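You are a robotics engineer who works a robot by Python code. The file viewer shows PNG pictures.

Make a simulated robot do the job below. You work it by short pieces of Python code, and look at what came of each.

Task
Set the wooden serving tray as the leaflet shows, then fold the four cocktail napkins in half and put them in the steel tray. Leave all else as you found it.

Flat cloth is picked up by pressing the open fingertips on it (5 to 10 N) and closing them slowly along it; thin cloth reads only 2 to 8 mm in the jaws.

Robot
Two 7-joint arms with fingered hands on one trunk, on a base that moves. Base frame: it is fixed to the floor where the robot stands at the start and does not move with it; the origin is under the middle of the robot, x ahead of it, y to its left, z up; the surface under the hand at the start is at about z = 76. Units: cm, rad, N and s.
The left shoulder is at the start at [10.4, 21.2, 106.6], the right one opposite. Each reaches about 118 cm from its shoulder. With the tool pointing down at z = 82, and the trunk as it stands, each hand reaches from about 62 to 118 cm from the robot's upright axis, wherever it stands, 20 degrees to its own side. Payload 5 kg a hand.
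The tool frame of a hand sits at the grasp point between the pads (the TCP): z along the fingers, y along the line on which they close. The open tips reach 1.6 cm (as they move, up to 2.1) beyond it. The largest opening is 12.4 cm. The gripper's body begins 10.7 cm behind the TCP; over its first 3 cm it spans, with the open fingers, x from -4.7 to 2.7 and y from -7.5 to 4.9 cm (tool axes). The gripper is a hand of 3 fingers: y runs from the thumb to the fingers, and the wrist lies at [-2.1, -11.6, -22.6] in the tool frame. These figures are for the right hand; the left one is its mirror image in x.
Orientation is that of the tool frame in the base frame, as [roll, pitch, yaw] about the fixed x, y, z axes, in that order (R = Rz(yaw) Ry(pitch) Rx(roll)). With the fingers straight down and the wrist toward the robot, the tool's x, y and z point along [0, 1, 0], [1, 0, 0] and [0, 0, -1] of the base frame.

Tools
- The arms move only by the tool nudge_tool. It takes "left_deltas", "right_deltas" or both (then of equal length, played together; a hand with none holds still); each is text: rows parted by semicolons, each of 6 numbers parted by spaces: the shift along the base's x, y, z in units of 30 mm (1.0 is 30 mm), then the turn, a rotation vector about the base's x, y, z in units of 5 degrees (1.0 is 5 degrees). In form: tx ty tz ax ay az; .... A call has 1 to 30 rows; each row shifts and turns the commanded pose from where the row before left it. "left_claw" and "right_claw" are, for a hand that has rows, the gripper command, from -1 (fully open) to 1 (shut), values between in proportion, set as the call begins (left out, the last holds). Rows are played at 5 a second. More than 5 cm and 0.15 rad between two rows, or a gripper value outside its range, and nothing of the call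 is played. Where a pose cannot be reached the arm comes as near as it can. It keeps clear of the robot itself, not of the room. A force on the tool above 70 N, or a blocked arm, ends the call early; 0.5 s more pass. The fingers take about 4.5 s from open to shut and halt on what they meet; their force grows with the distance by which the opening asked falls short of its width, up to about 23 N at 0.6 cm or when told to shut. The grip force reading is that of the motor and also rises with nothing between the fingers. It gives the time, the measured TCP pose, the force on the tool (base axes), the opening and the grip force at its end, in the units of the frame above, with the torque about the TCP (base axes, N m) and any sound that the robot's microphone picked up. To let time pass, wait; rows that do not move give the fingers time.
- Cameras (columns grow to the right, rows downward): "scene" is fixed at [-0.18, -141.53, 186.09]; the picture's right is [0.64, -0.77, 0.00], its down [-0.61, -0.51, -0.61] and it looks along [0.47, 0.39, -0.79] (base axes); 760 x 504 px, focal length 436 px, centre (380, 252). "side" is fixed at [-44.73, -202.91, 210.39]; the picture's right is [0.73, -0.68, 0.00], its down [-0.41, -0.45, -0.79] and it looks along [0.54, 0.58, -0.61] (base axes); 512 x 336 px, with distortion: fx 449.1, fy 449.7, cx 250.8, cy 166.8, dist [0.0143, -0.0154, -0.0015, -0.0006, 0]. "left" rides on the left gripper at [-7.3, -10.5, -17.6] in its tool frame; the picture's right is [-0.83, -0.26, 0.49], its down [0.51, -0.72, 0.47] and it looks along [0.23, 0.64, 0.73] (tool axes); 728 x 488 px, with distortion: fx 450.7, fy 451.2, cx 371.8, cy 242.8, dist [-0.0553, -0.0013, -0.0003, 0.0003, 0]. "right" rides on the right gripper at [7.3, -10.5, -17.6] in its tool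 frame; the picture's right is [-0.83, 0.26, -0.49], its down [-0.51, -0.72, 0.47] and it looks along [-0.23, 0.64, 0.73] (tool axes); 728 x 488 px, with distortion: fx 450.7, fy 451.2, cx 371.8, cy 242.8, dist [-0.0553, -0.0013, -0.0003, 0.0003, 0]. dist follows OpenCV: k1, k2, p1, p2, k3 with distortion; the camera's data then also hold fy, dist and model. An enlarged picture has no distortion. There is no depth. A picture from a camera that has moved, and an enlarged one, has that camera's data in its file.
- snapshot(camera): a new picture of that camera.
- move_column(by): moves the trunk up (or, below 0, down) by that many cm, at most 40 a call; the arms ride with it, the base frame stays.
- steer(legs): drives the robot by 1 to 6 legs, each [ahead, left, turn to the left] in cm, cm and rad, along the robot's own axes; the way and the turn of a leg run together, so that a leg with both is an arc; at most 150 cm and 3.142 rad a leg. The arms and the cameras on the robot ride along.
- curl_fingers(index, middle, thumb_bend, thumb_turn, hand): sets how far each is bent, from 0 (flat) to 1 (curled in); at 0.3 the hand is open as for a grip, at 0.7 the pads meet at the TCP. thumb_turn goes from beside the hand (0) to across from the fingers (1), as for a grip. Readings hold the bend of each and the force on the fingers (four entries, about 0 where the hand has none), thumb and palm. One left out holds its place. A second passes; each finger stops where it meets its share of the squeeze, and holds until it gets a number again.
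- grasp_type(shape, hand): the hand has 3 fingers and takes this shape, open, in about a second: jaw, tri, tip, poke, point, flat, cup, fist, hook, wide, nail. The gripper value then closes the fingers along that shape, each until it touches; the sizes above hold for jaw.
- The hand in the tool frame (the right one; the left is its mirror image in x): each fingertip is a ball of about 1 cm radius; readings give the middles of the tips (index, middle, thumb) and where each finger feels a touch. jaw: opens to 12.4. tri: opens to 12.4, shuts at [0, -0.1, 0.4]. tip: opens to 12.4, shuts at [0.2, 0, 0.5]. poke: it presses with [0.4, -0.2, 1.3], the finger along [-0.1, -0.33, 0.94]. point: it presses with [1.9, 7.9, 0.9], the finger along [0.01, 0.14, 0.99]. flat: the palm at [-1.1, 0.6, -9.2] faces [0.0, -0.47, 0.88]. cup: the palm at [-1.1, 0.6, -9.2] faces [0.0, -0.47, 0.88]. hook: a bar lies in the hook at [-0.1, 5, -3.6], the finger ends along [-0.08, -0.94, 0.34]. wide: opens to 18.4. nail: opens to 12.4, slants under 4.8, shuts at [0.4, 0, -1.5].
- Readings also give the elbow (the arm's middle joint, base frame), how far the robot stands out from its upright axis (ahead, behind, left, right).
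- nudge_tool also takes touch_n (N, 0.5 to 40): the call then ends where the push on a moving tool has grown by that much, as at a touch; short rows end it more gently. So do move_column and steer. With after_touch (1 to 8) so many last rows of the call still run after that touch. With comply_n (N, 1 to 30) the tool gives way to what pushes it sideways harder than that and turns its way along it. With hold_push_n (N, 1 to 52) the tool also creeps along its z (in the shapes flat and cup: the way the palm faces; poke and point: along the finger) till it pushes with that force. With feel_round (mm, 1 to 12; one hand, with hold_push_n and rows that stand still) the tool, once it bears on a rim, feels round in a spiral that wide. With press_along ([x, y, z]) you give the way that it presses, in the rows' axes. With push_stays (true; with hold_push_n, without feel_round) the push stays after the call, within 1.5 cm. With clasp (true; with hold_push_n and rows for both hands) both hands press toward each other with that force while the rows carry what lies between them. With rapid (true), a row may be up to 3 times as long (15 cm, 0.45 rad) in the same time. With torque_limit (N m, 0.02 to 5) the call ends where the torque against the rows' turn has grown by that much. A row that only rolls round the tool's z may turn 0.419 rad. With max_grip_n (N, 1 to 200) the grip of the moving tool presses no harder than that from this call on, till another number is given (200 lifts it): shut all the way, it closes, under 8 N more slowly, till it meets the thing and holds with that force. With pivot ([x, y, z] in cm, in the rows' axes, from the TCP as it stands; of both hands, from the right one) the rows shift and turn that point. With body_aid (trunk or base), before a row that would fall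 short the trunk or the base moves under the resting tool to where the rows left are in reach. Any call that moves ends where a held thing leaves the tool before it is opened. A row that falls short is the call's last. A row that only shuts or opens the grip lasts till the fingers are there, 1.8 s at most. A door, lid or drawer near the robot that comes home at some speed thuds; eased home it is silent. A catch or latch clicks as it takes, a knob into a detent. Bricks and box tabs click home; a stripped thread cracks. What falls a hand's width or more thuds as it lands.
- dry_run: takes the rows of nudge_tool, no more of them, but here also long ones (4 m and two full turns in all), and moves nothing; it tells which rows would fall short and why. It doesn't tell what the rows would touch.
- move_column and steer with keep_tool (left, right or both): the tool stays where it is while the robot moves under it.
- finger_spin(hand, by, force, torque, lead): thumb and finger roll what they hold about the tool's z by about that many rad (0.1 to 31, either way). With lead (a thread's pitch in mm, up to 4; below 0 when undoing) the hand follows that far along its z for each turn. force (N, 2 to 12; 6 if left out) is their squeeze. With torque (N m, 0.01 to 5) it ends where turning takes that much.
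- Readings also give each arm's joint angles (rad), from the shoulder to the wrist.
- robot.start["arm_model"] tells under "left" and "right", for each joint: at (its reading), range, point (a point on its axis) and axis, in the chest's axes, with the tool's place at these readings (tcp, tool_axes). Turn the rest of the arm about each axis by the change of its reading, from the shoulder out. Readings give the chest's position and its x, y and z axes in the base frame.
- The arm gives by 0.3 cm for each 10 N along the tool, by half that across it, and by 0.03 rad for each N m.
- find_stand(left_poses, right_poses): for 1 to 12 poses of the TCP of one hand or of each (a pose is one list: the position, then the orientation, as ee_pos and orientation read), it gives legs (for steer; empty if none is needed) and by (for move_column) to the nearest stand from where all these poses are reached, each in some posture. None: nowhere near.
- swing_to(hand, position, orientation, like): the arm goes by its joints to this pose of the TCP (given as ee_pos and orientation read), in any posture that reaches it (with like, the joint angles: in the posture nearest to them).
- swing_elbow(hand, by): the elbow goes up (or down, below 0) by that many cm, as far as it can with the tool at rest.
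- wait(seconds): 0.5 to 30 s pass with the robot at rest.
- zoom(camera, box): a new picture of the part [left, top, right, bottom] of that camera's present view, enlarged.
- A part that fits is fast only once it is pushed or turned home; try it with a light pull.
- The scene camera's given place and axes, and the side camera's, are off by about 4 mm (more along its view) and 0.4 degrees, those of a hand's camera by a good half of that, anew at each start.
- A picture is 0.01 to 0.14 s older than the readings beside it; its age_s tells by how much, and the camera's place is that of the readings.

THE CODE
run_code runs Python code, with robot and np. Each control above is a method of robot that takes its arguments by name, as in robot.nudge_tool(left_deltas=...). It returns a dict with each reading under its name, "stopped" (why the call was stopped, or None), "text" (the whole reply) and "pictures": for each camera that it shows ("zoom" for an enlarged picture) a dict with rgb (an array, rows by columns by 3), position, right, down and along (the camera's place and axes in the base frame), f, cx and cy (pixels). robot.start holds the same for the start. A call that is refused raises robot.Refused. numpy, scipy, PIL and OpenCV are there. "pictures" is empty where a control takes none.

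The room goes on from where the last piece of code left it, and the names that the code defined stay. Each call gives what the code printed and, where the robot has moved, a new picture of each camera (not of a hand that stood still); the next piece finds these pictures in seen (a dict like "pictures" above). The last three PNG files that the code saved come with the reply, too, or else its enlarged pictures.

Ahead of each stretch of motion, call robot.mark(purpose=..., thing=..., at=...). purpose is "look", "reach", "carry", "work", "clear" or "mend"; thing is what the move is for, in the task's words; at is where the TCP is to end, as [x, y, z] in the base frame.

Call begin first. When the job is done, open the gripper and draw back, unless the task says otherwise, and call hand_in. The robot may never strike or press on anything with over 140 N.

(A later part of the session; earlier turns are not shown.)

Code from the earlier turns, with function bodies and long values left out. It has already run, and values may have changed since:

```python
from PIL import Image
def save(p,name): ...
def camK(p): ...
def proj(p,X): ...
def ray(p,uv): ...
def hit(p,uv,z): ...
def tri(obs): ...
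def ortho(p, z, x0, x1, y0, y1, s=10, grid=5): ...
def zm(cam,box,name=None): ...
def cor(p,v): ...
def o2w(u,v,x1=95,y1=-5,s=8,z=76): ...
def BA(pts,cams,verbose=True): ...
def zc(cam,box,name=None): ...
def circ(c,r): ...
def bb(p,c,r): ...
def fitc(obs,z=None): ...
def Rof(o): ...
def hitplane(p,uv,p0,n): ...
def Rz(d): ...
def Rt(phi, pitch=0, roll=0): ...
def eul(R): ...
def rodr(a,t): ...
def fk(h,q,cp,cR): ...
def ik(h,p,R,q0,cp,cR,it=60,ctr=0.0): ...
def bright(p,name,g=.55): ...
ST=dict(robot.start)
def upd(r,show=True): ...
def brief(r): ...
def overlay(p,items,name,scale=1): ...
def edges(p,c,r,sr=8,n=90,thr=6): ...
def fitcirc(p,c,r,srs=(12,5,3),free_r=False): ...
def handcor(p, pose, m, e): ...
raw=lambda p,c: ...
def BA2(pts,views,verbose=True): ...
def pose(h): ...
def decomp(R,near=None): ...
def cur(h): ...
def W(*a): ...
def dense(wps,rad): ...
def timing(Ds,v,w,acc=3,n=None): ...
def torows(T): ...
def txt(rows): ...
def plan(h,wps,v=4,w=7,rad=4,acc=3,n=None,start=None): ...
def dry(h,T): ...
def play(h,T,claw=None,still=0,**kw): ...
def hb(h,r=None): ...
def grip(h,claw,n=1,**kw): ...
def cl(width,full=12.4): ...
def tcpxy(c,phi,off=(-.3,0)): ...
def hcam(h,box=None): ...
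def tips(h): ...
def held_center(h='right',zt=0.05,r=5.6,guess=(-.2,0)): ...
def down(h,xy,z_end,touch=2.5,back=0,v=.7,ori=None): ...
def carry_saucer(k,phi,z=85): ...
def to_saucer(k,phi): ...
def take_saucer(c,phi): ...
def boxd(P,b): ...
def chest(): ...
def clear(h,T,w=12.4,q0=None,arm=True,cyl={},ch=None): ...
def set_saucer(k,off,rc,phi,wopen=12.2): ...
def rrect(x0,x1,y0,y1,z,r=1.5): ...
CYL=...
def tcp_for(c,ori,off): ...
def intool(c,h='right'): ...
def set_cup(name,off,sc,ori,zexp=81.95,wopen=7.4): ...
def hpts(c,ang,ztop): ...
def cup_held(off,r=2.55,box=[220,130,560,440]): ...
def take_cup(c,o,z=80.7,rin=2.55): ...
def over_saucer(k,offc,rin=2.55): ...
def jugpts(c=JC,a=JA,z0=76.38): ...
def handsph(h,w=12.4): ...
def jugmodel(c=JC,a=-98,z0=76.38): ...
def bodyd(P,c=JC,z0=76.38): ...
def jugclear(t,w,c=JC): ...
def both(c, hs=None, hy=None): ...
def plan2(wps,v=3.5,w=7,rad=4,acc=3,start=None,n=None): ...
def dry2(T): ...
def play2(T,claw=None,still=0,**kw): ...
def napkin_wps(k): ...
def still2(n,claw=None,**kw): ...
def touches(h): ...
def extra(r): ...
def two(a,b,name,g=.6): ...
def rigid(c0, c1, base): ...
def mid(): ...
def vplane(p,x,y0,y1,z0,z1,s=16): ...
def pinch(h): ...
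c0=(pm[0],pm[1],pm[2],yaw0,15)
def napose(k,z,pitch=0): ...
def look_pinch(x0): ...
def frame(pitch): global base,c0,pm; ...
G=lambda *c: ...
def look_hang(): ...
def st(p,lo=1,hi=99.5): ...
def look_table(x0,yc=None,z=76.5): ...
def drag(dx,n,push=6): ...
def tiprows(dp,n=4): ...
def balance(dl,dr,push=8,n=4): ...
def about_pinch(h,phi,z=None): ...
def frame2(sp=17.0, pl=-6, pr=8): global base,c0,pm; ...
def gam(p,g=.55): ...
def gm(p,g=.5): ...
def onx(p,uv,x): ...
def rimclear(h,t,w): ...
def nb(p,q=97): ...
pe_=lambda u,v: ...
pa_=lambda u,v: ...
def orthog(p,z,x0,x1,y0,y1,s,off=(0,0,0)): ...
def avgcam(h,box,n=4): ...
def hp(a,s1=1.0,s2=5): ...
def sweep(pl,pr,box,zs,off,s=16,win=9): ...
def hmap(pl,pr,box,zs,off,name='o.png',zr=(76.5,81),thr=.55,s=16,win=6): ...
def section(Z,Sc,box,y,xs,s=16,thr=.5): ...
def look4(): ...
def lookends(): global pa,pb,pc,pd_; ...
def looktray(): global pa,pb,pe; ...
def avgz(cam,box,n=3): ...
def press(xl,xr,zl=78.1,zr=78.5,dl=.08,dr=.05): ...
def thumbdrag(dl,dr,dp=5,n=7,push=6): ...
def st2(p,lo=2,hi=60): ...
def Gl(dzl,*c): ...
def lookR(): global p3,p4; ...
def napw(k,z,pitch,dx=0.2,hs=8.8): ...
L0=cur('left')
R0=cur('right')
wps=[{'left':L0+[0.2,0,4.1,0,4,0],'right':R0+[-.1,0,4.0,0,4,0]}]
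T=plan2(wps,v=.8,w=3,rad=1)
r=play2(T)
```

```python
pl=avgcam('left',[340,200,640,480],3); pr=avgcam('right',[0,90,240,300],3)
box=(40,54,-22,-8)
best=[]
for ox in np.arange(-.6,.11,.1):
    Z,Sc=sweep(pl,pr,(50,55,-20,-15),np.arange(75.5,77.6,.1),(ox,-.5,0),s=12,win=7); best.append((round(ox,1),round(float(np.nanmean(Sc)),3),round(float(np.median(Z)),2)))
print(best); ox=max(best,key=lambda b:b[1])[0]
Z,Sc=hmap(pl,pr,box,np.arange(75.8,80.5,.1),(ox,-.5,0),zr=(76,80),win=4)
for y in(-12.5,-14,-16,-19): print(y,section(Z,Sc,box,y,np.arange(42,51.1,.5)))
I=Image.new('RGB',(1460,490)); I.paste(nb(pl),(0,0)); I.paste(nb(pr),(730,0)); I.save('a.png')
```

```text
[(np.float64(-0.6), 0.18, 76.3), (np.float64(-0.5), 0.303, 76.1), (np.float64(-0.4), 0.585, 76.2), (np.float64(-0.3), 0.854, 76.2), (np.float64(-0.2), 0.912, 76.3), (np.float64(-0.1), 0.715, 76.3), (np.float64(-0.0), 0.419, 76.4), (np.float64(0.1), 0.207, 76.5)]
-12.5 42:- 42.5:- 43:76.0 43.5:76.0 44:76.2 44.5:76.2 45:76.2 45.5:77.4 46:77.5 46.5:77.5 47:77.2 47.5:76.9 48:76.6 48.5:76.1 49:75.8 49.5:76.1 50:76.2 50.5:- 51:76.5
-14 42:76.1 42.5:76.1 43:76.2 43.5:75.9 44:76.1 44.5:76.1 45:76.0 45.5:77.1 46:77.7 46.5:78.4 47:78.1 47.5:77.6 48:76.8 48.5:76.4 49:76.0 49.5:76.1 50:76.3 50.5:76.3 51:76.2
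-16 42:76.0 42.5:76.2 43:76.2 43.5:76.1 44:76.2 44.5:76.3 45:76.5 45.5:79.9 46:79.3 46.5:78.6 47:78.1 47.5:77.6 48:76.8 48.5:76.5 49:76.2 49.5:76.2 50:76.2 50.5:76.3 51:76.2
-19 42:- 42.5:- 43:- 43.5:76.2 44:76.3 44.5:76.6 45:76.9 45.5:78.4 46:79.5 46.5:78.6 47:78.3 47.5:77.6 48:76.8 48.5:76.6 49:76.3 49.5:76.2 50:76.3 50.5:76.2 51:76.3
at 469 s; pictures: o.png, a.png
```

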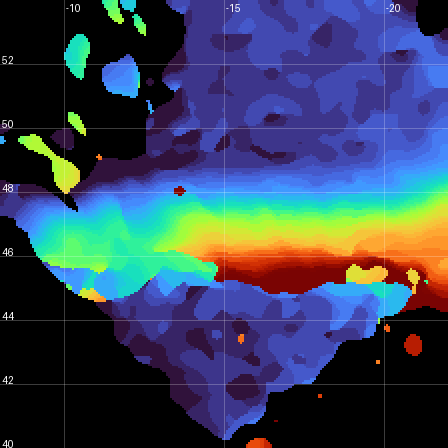

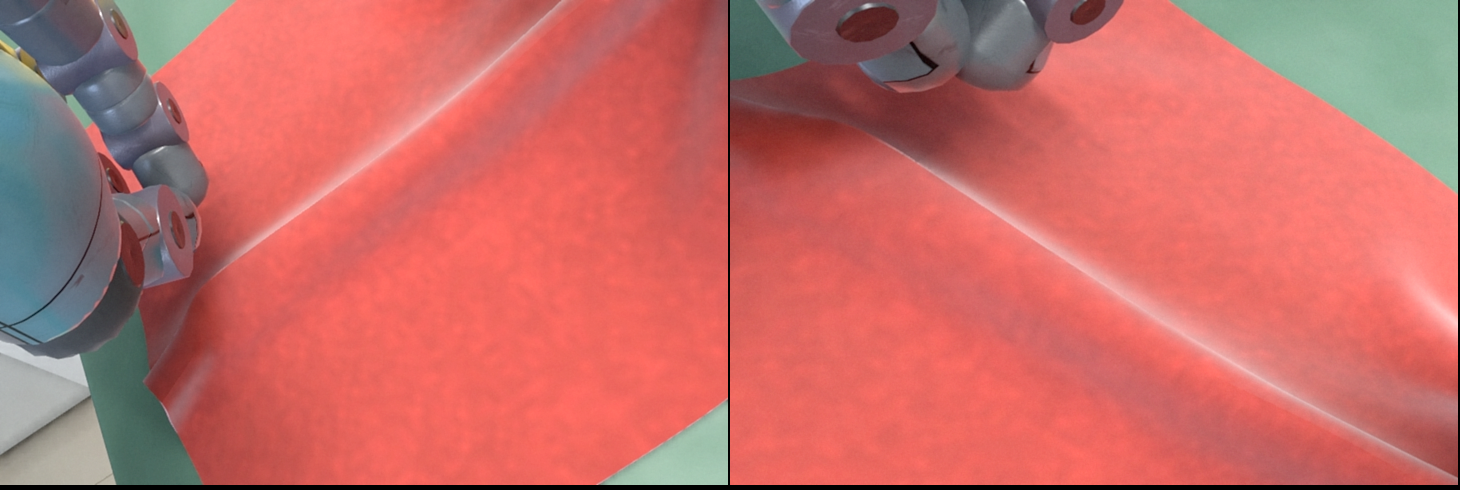

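```python
robot.mark(purpose='mend',thing='red napkin',at=[46.7,-12.2,77.6])
T=plan('left',[W(46.7,-12.2,80.4,-7.3,1),W(46.7,-12.2,79.2,-7.3,-.45)],v=.5,w=1,rad=1,n=11)
r=play('left',T,claw=cl(4.5)); print(tips('left'))
rows=np.zeros((10,6)); rows[:3,2]=-.8/9
r=upd(robot.nudge_tool(left_deltas=txt(rows),hold_push_n=8),False); hb('left',r); extra(r); print(ST['left_wrist_torque'],tips('left'))
```

```text
t=471.6 left [46.7, -12.2, 79.19, -7.26, -0.49, 0.0] F [0.0, 0.5, 0.2] w 4.48 gf 0.1 ff [0.1, 0.0, 0.1, 0.0, 0.1, 0.1] stop: None
[[ 49.78211171 -13.44978727  78.64235119]
 [ 50.11637505 -11.06289545  78.61209452]
 [ 43.39387157 -11.77853395  78.86862611]]
t=473.8 left [46.74, -12.24, 77.57, -7.21, -0.21, -0.17] F [-0.4, 0.2, 8.1] w 4.48 gf 0.1 ff [4.0, 0.0, 0.0, 0.0, 1.9, 0.1] stop: None
['left_mean force: [-0.35, 0.35, 7.74]', 'left_touch: [[-1.47, 3.43, 1.54], -, [-0.49, -3.77, 1.65]]', 'right_mean force: [0.31, 0.2, -0.79]']
[-0.12, -0.05, -0.01] [[ 49.82583707 -13.48862134  77.04098742]
 [ 50.15785039 -11.10151575  77.00364998]
 [ 43.43496002 -11.82305321  77.23196729]]
at 474 s; pictures: scene, left, side
```

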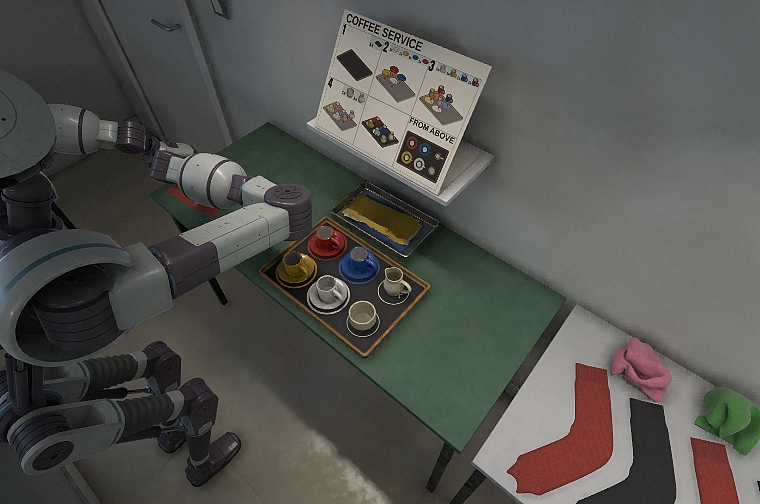

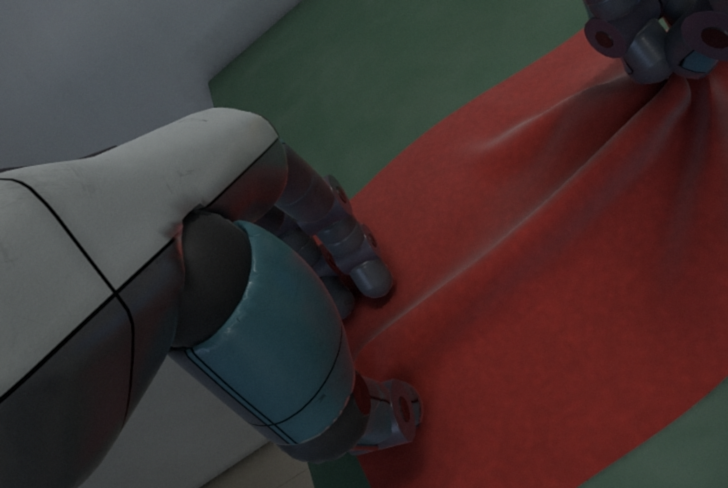

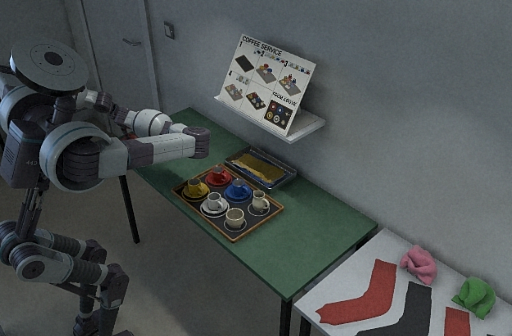

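```python
r=upd(robot.nudge_tool(left_deltas=txt(np.zeros((12,6))),left_claw=1.0,hold_push_n=8),False); hb('left',r); extra(r); print(ST['left_wrist_torque'],tips('left'))
I=Image.new('RGB',(1460,490)); I.paste(nb(hcam('right',[0,90,180,210])),(0,0)); I.paste(nb(hcam('left',[300,270,510,440])),(730,0)); I.save('a.png'); look_table(29)
```

```text
t=478.8 left [46.86, -12.29, 77.61, -7.21, -0.26, -0.17] F [2.2, -1.6, 8.0] w 0.0 gf 22.8 ff [0.0, 0.0, 0.0, 0.0, 5.6, 0.0] stop: None
['left_mean force: [2.28, -0.84, 7.78]', 'left_touch: [-, -, [-0.41, -1.62, 1.74]]', 'right_mean force: [0.3, 0.35, -0.77]']
[-0.14, 0.06, 0.01] [[ 47.51811513 -13.20155019  77.01893256]
 [ 47.26932105 -10.71026258  77.14418248]
 [ 45.88066552 -12.20772415  77.19462708]]
at 479 s; pictures: scene, left, side, a.png, c.png
```

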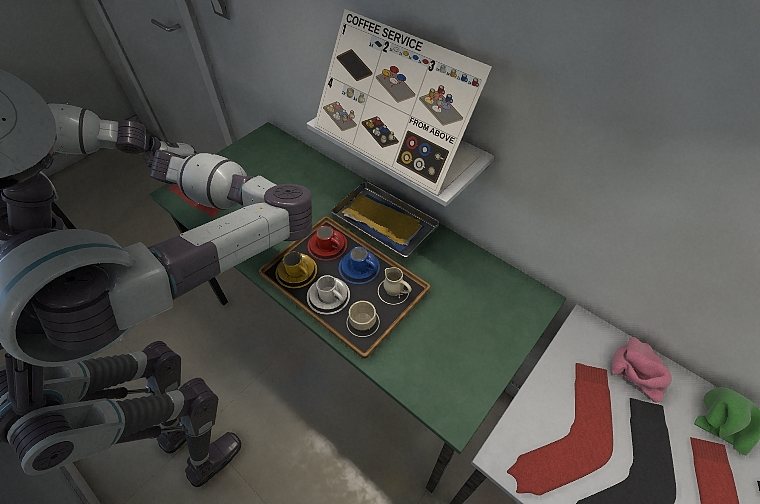

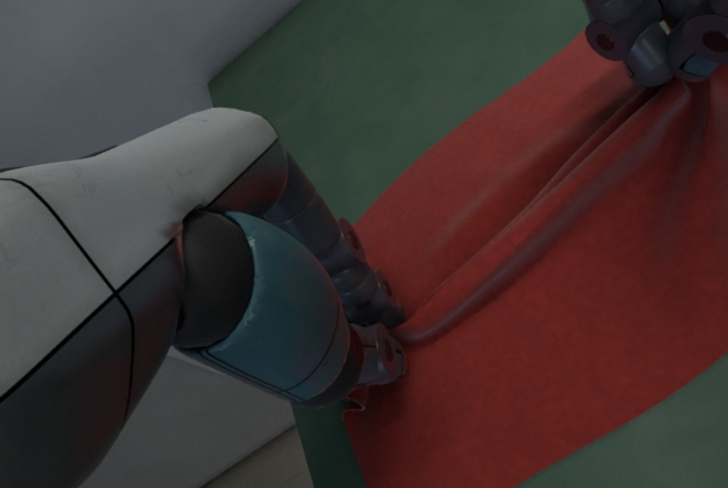

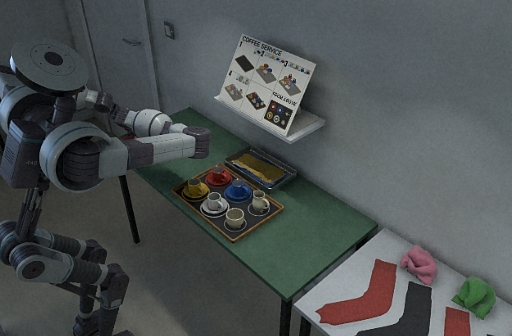

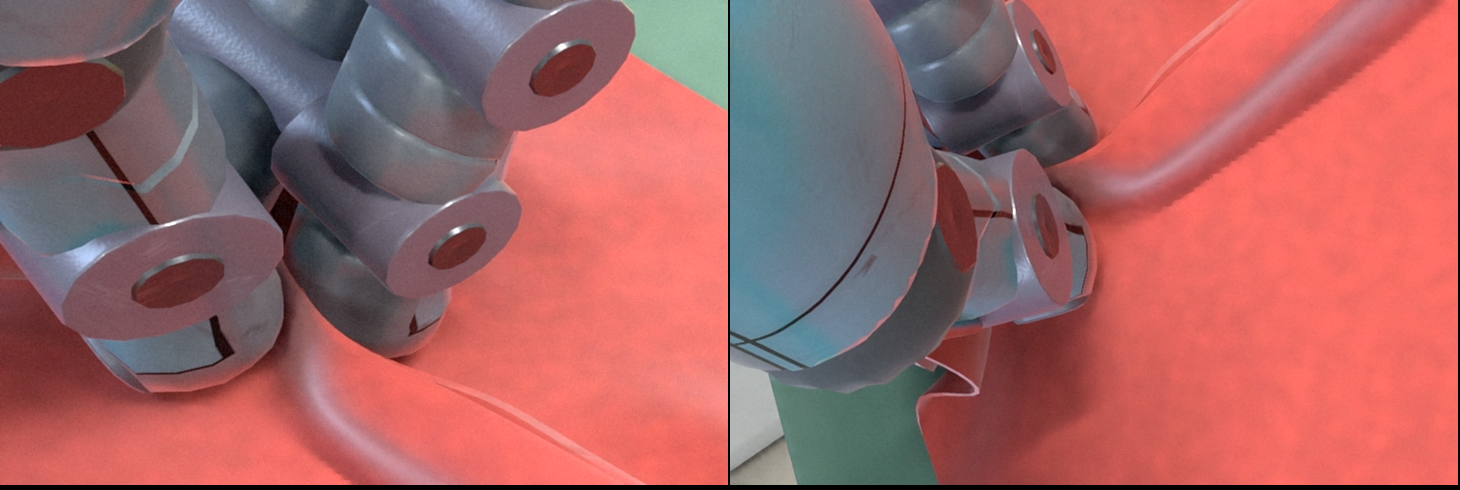

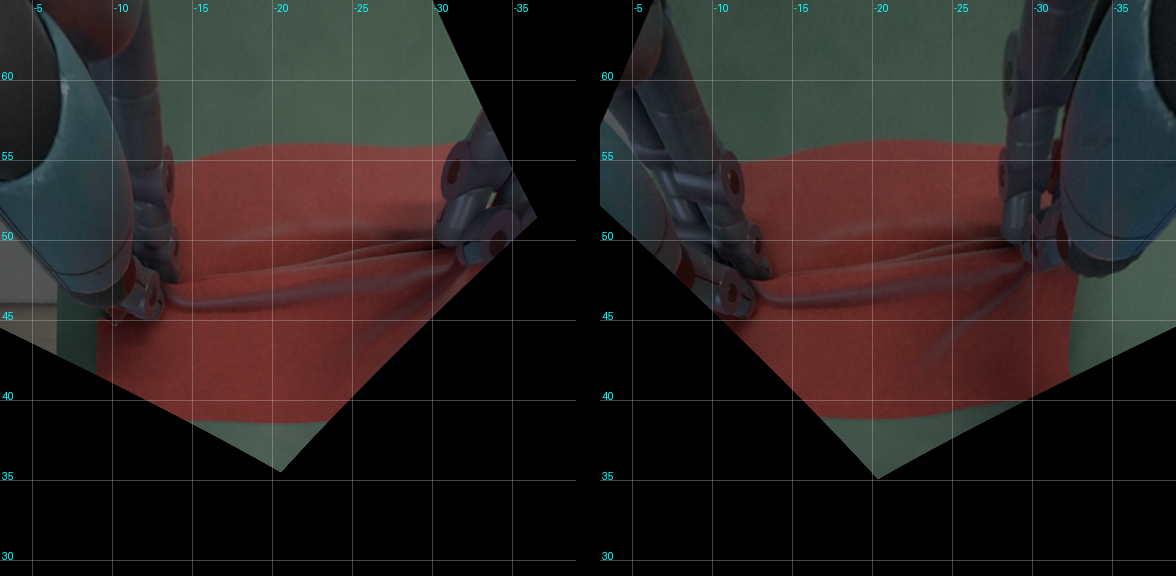

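```python
robot.mark(purpose='work',thing='red napkin',at=[47.5,-12.3,81.4])
L0=cur('left')
T=plan('left',[L0+[.7,0,4.1,0,3.5,0]],v=.8,w=3,rad=1)
r=play('left',T)
look4(); look_table(29); print(pinch('left'),pinch('right'))
```

```text
t=480.8 left [47.44, -12.14, 81.3, -7.09, 2.9, -0.11] F [-0.3, 0.3, -0.1] w 0.0 gf 23.1 ff [0.0, 0.0, 0.0, 0.1, 0.0, 0.0] stop: None
[ 47.30805752 -12.55792453  80.79119722] [ 47.74771796 -28.74999743  80.79453183]
at 481 s; pictures: scene, left, side, a.png, c.png
```

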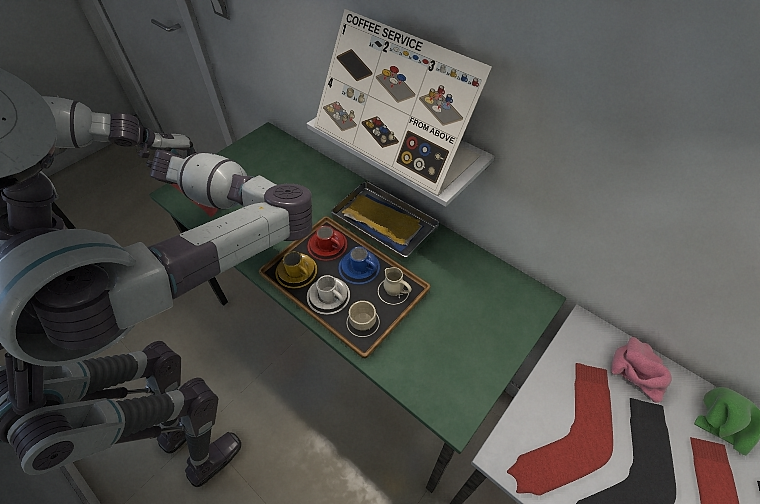

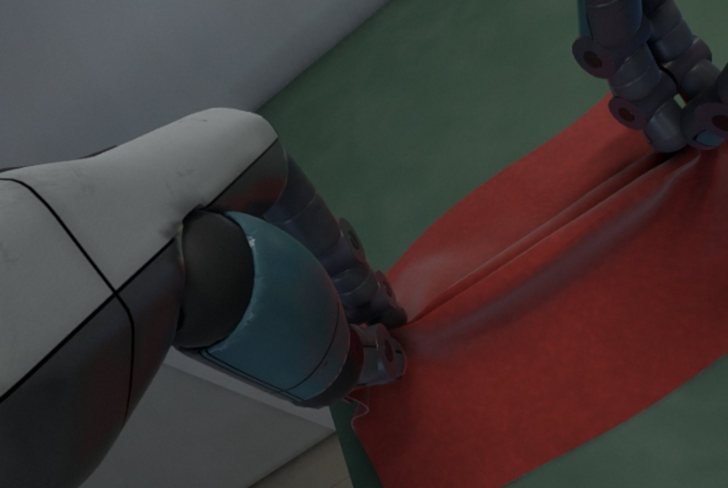

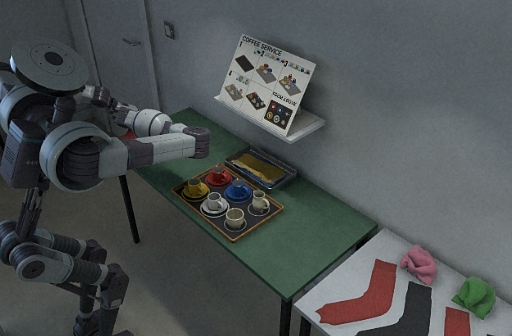

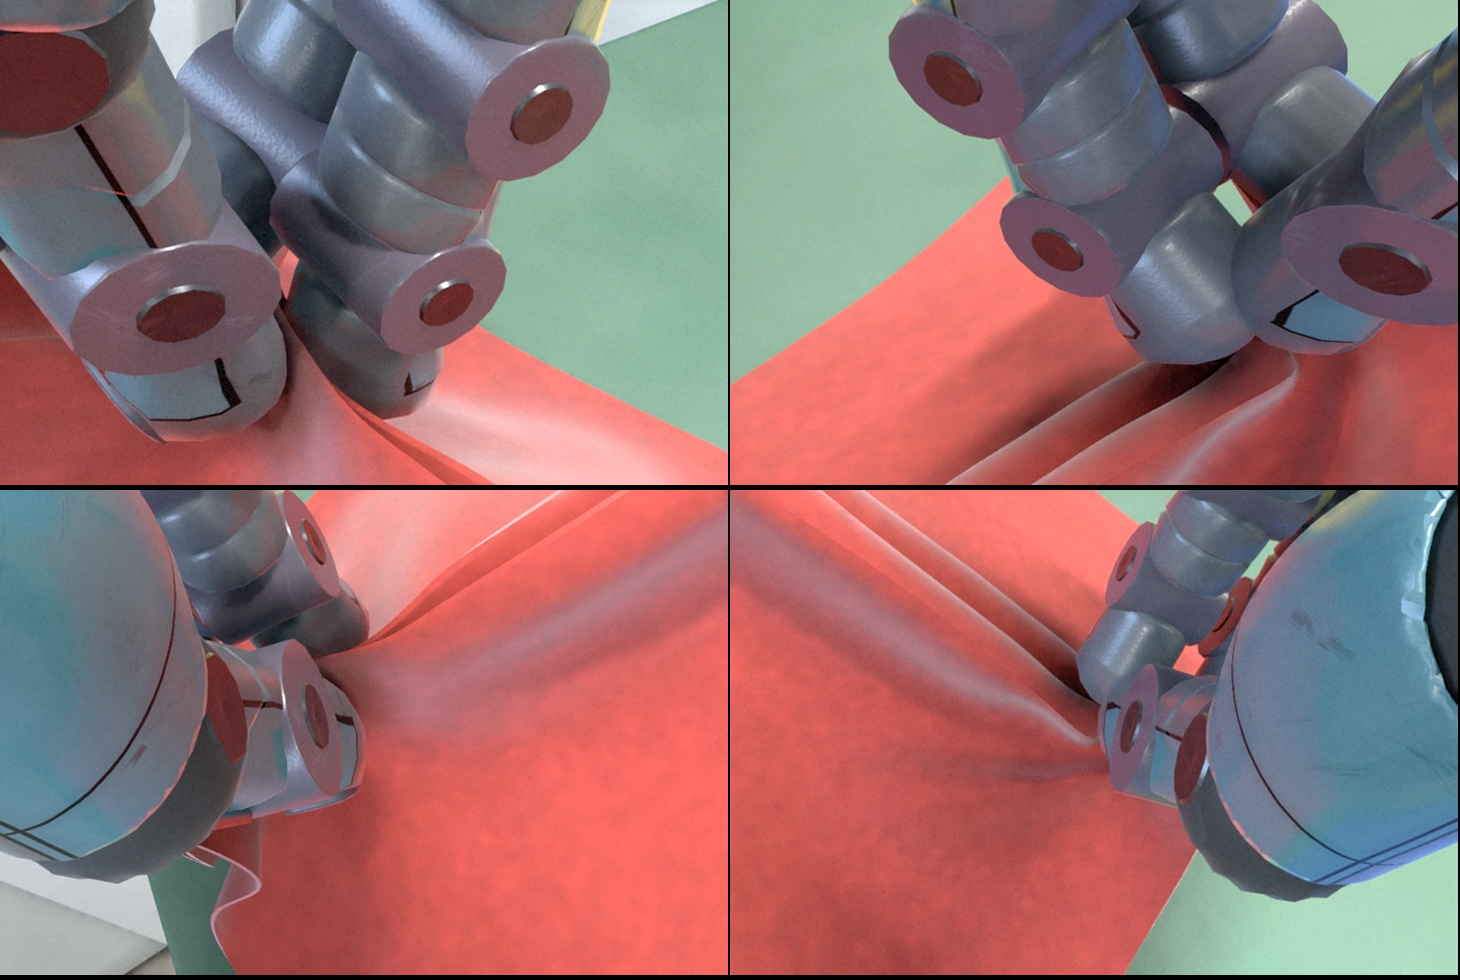

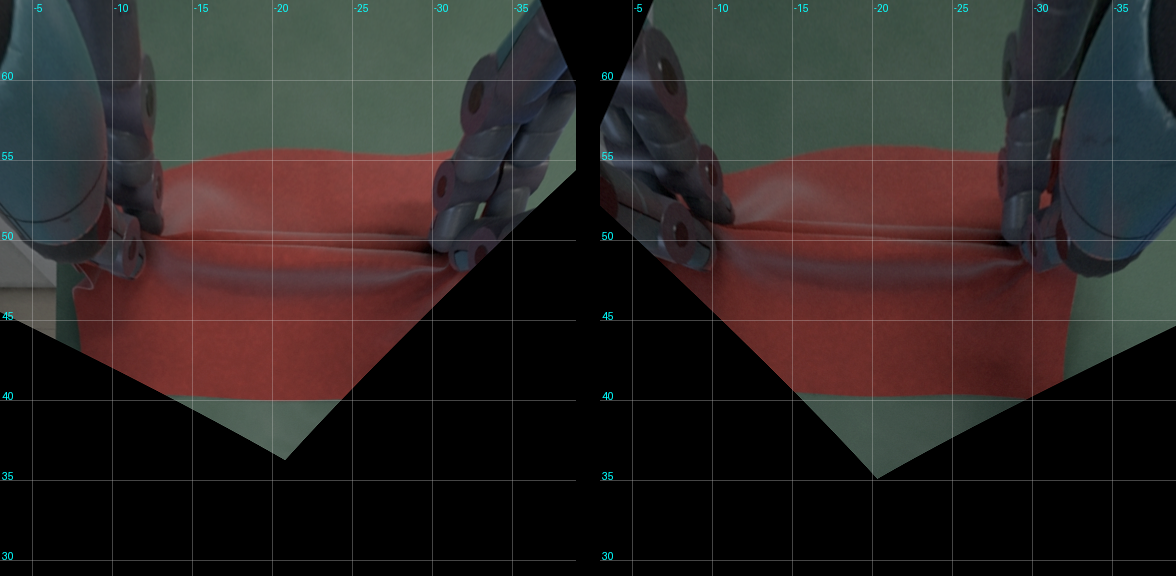

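```python
frame2(16.4,-8,8)
wps=[G(48.5,-21,86.5,0,14),G(54,-23.5,92.5,0,29),G(72,-38,93.6,0,43),G(78,-52,93.6,0,44),G(80.3,-79.2,93.4,0,44),G(82,-79.2,90.6,0,41)]
T=plan2(wps,v=3.0,w=5,rad=5)
print(len(T['left']),dry2(T).split('\n')[0]); print(clear('right',T['right'],1.0,cyl=CYL),clear('left',T['left'],1.0,cyl=CYL))
print(np.round(np.linalg.norm(np.diff(T['left'][:,:3],axis=0),axis=1),1))
```

```text
31 every row is in reach
{'shelf': (4.8, 18, 12), 'wall': (1.9, 30, 9), 'br1': (2.7, 19, 11), 'jmargin': 0.28, 'ikerr': 0.0} {'shelf': (3.9, 25, 11), 'wall': (1.4, 30, 9), 'br1': (1.9, 26, 11), 'jmargin': 0.25, 'ikerr': 0.0}
[0.9 1.7 2.5 2.5 2.7 2.9 2.9 2.9 2.9 2.9 2.9 2.9 2.9 2.9 2.9 2.9 2.9 2.9
 2.9 2.9 2.9 2.9 2.9 2.9 2.9 2.9 2.9 2.9 1.9 1. ]
at 481 s; pictures: scene, side
```

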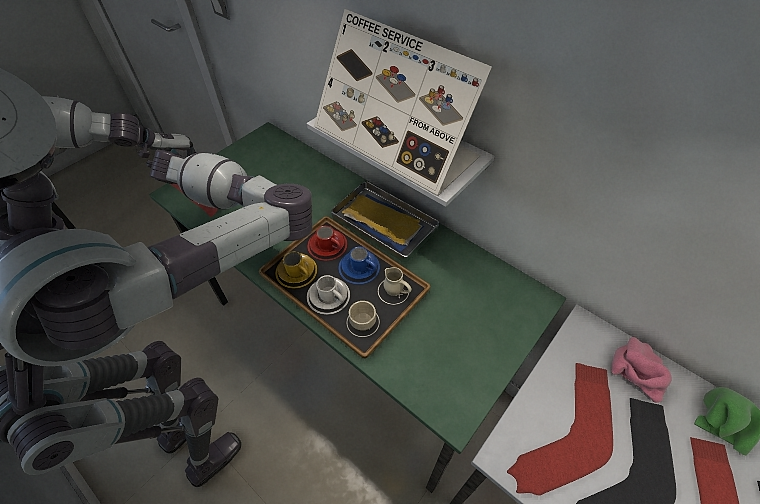

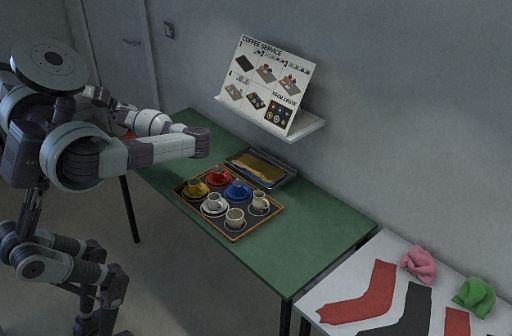

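```python
robot.mark(purpose='work',thing='red napkin',at=[56,-25,93])
T=plan2([G(48.5,-21,86.5,0,14),G(52,-22.5,91.5,0,26),G(56,-25,93,0,32)],v=1.7,w=4,rad=3)
r=play2(T)
look_hang(); look4(); 
hl=hcam('left'); hr=hcam('right'); m=(pinch('left')+pinch('right'))/2; y0=round(m[1])-18
I=Image.new('RGB',(1176,330)); I.paste(vplane(hl,m[0]+.4,y0,y0+36,75,95),(0,0)); I.paste(vplane(hr,m[0]+.4,y0,y0+36,75,95),(600,0)); I.save('c.png')
```

```text
t=483.7 left [55.83, -16.46, 93.52, -9.49, 31.9, 5.06] F [-0.1, -0.1, -0.4] w 0.0 gf 23.0 ff [0.1, 0.0, 0.1, 0.0, 0.0, 0.1] stop: None
t=483.7 right [55.18, -33.87, 92.65, 9.62, 31.62, -4.98] F [1.5, 1.3, -0.5] w 0.84 gf 22.6 ff [0.0, 0.0, 0.1, 0.1, 0.0, 0.0] stop: None
at 484 s; pictures: scene, right, left, side, a.png, c.png
```

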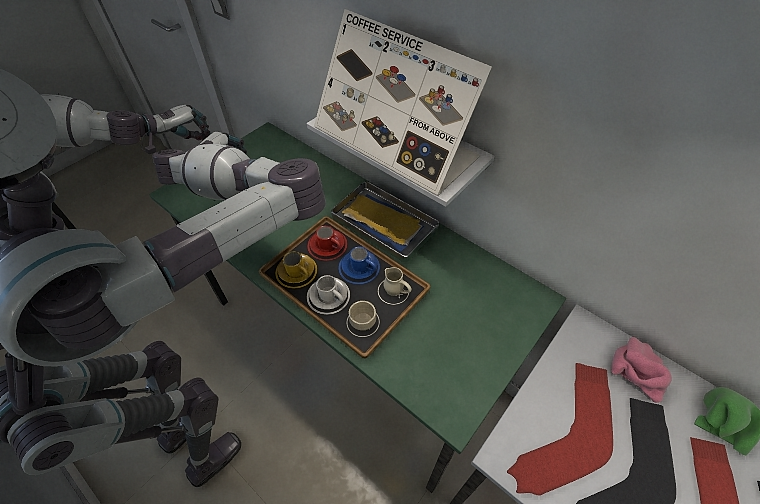

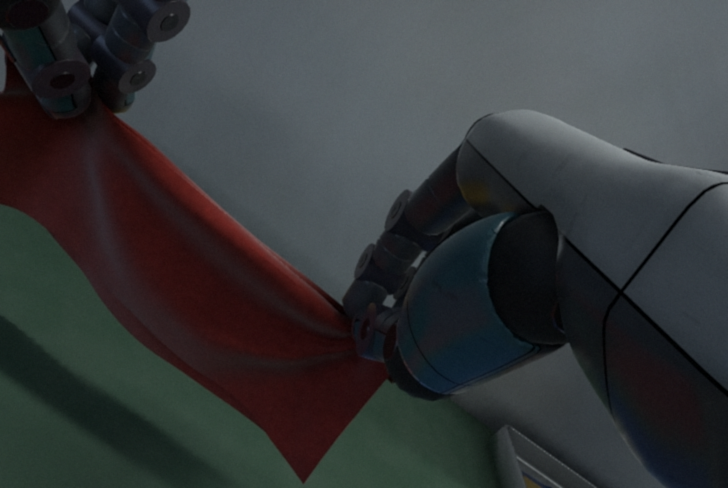

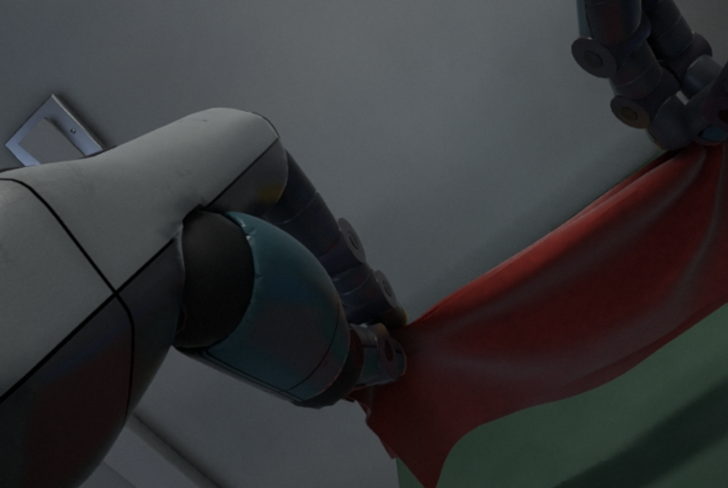

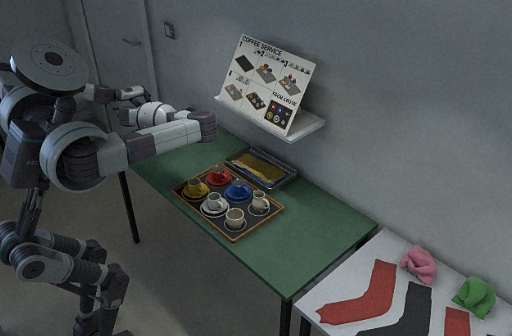

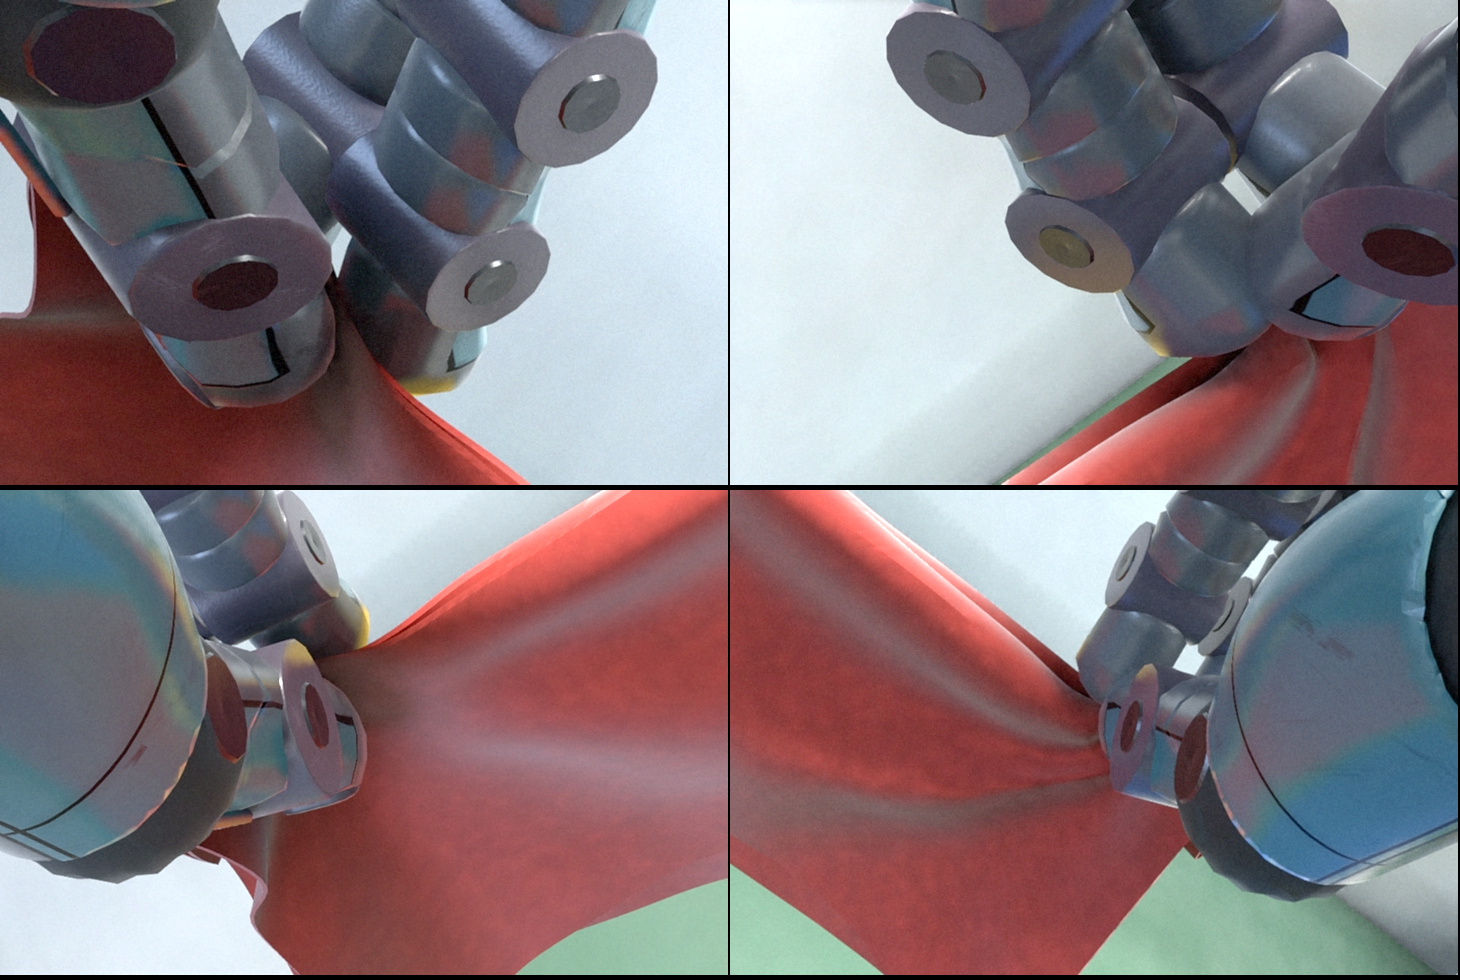

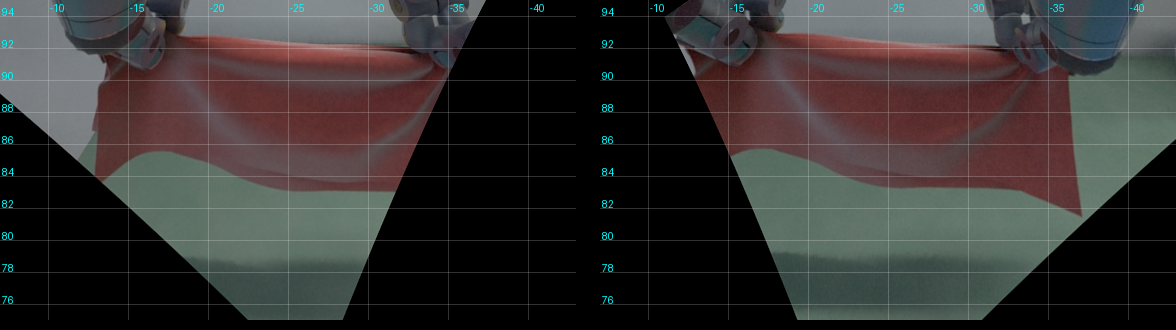

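```python
print(cur('left'), cur('right'))
```

```text
[ 55.83       -16.46        93.52        -9.48775196  31.90439013
   5.06372003] [ 55.18       -33.87        92.65         9.61804569  31.62165885
  -4.98087597]
at 484 s; pictures: none, as the robot has not moved
```

```python
wps=[G(72,-38,93.6,0,43),G(78,-52,93.6,0,44),G(80.3,-79.2,93.4,0,44),G(82,-79.2,90.6,0,41)]
T=plan2(wps,v=2.7,w=5,rad=5)
print(len(T['left']))
for h in T: print(h,clear(h,T[h],0.5,cyl=CYL))
print(dry2(T))
print(pinch('left'),pinch('right'),c0)
for k in ST:
    if 'open' in k or 'force' in k: print(k,ST[k])
look_hang()
s=robot.snapshot(camera='scene'); Image.fromarray(s['pictures']['scene']['rgb']).save('c.png')
look4b=None
```

```text
28
left {'shelf': (3.9, 21, 11), 'wall': (1.4, 27, 9), 'br1': (1.8, 22, 11), 'jmargin': 0.25, 'ikerr': 0.0}
right {'shelf': (4.8, 13, 11), 'wall': (1.9, 27, 9), 'br1': (2.7, 14, 11), 'jmargin': 0.3, 'ikerr': 0.0}
every row is in reach
left fingertips at the last pose, as now bent (base frame): [[82.7, -71.5, 91.0], [82.5, -69.0, 91.0], [81.3, -70.4, 90.1]]
right fingertips at the last pose, as now bent (base frame): [[82.6, -86.9, 90.7], [82.7, -89.3, 90.8], [81.6, -87.9, 90.4]]
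[ 55.96082568 -16.87093478  93.00525031] [ 55.95158597 -33.22636139  93.03266752] (np.float64(47.52788774085733), np.float64(-20.653960981617402), np.float64(80.79286452794369), 0, 0)
left_contact_force [-0.1, -0.1, -0.4]
left_finger_force 23.0
left_finger forces [0.1, 0.0, 0.1, 0.0, 0.0, 0.1]
right_contact_force [1.5, 1.3, -0.5]
right_finger_force 22.6
right_finger forces [0.0, 0.0, 0.1, 0.1, 0.0, 0.0]
left_mean force [2.28, -0.84, 7.78]
right_mean force [0.3, 0.35, -0.77]
at 484 s; pictures: scene, side, a.png, c.png
```

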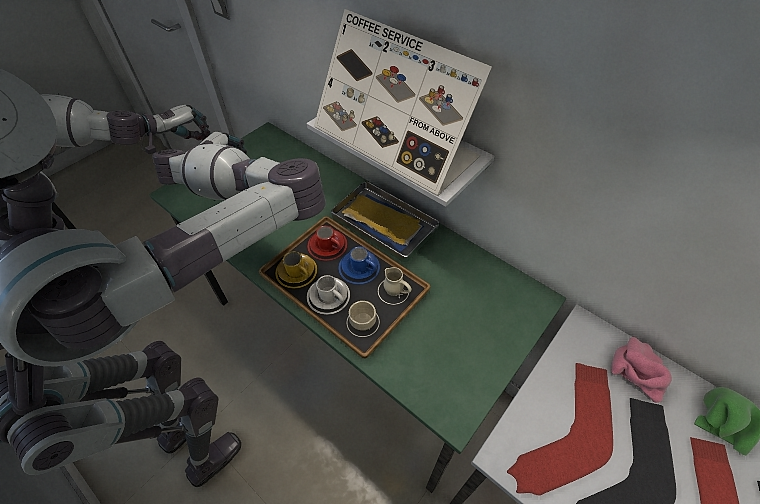

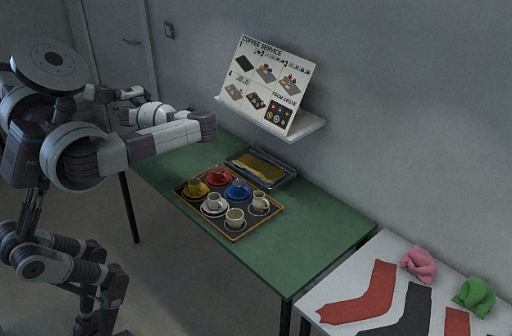

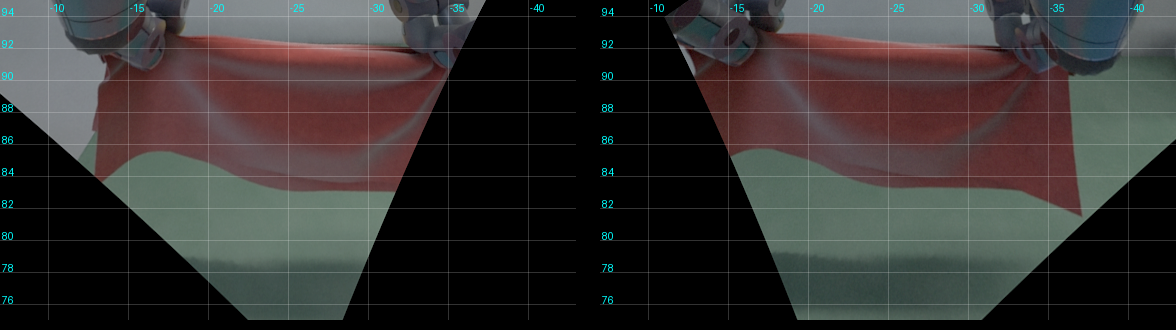

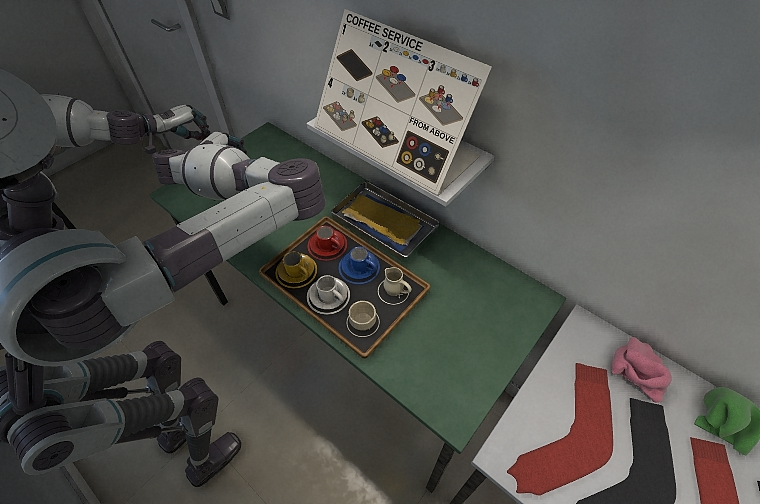

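```python
robot.mark(purpose='carry',thing='red cocktail napkin',at=[82,-79.2,90.6])
r=play2(T)
print(r['stopped'],pinch('left'),pinch('right'))
look_hang(); lookends()
```

```text
t=489.9 left [81.85, -70.58, 91.04, -10.68, 40.5, 7.09] F [-0.3, 0.3, -0.4] w 0.0 gf 22.8 ff [0.0, 0.0, 0.1, 0.0, 0.0, 0.0] stop: None
t=489.9 right [81.35, -87.98, 90.04, 10.62, 40.91, -6.91] F [2.1, 2.0, -1.0] w 0.84 gf 22.8 ff [0.0, 0.1, 0.1, 0.0, 0.0, 0.0] stop: None
None [ 82.05768446 -70.98996848  90.55036441] [ 82.05687666 -87.43318021  90.61075696]
at 490 s; pictures: scene, right, left, side, a.png, b.png
```

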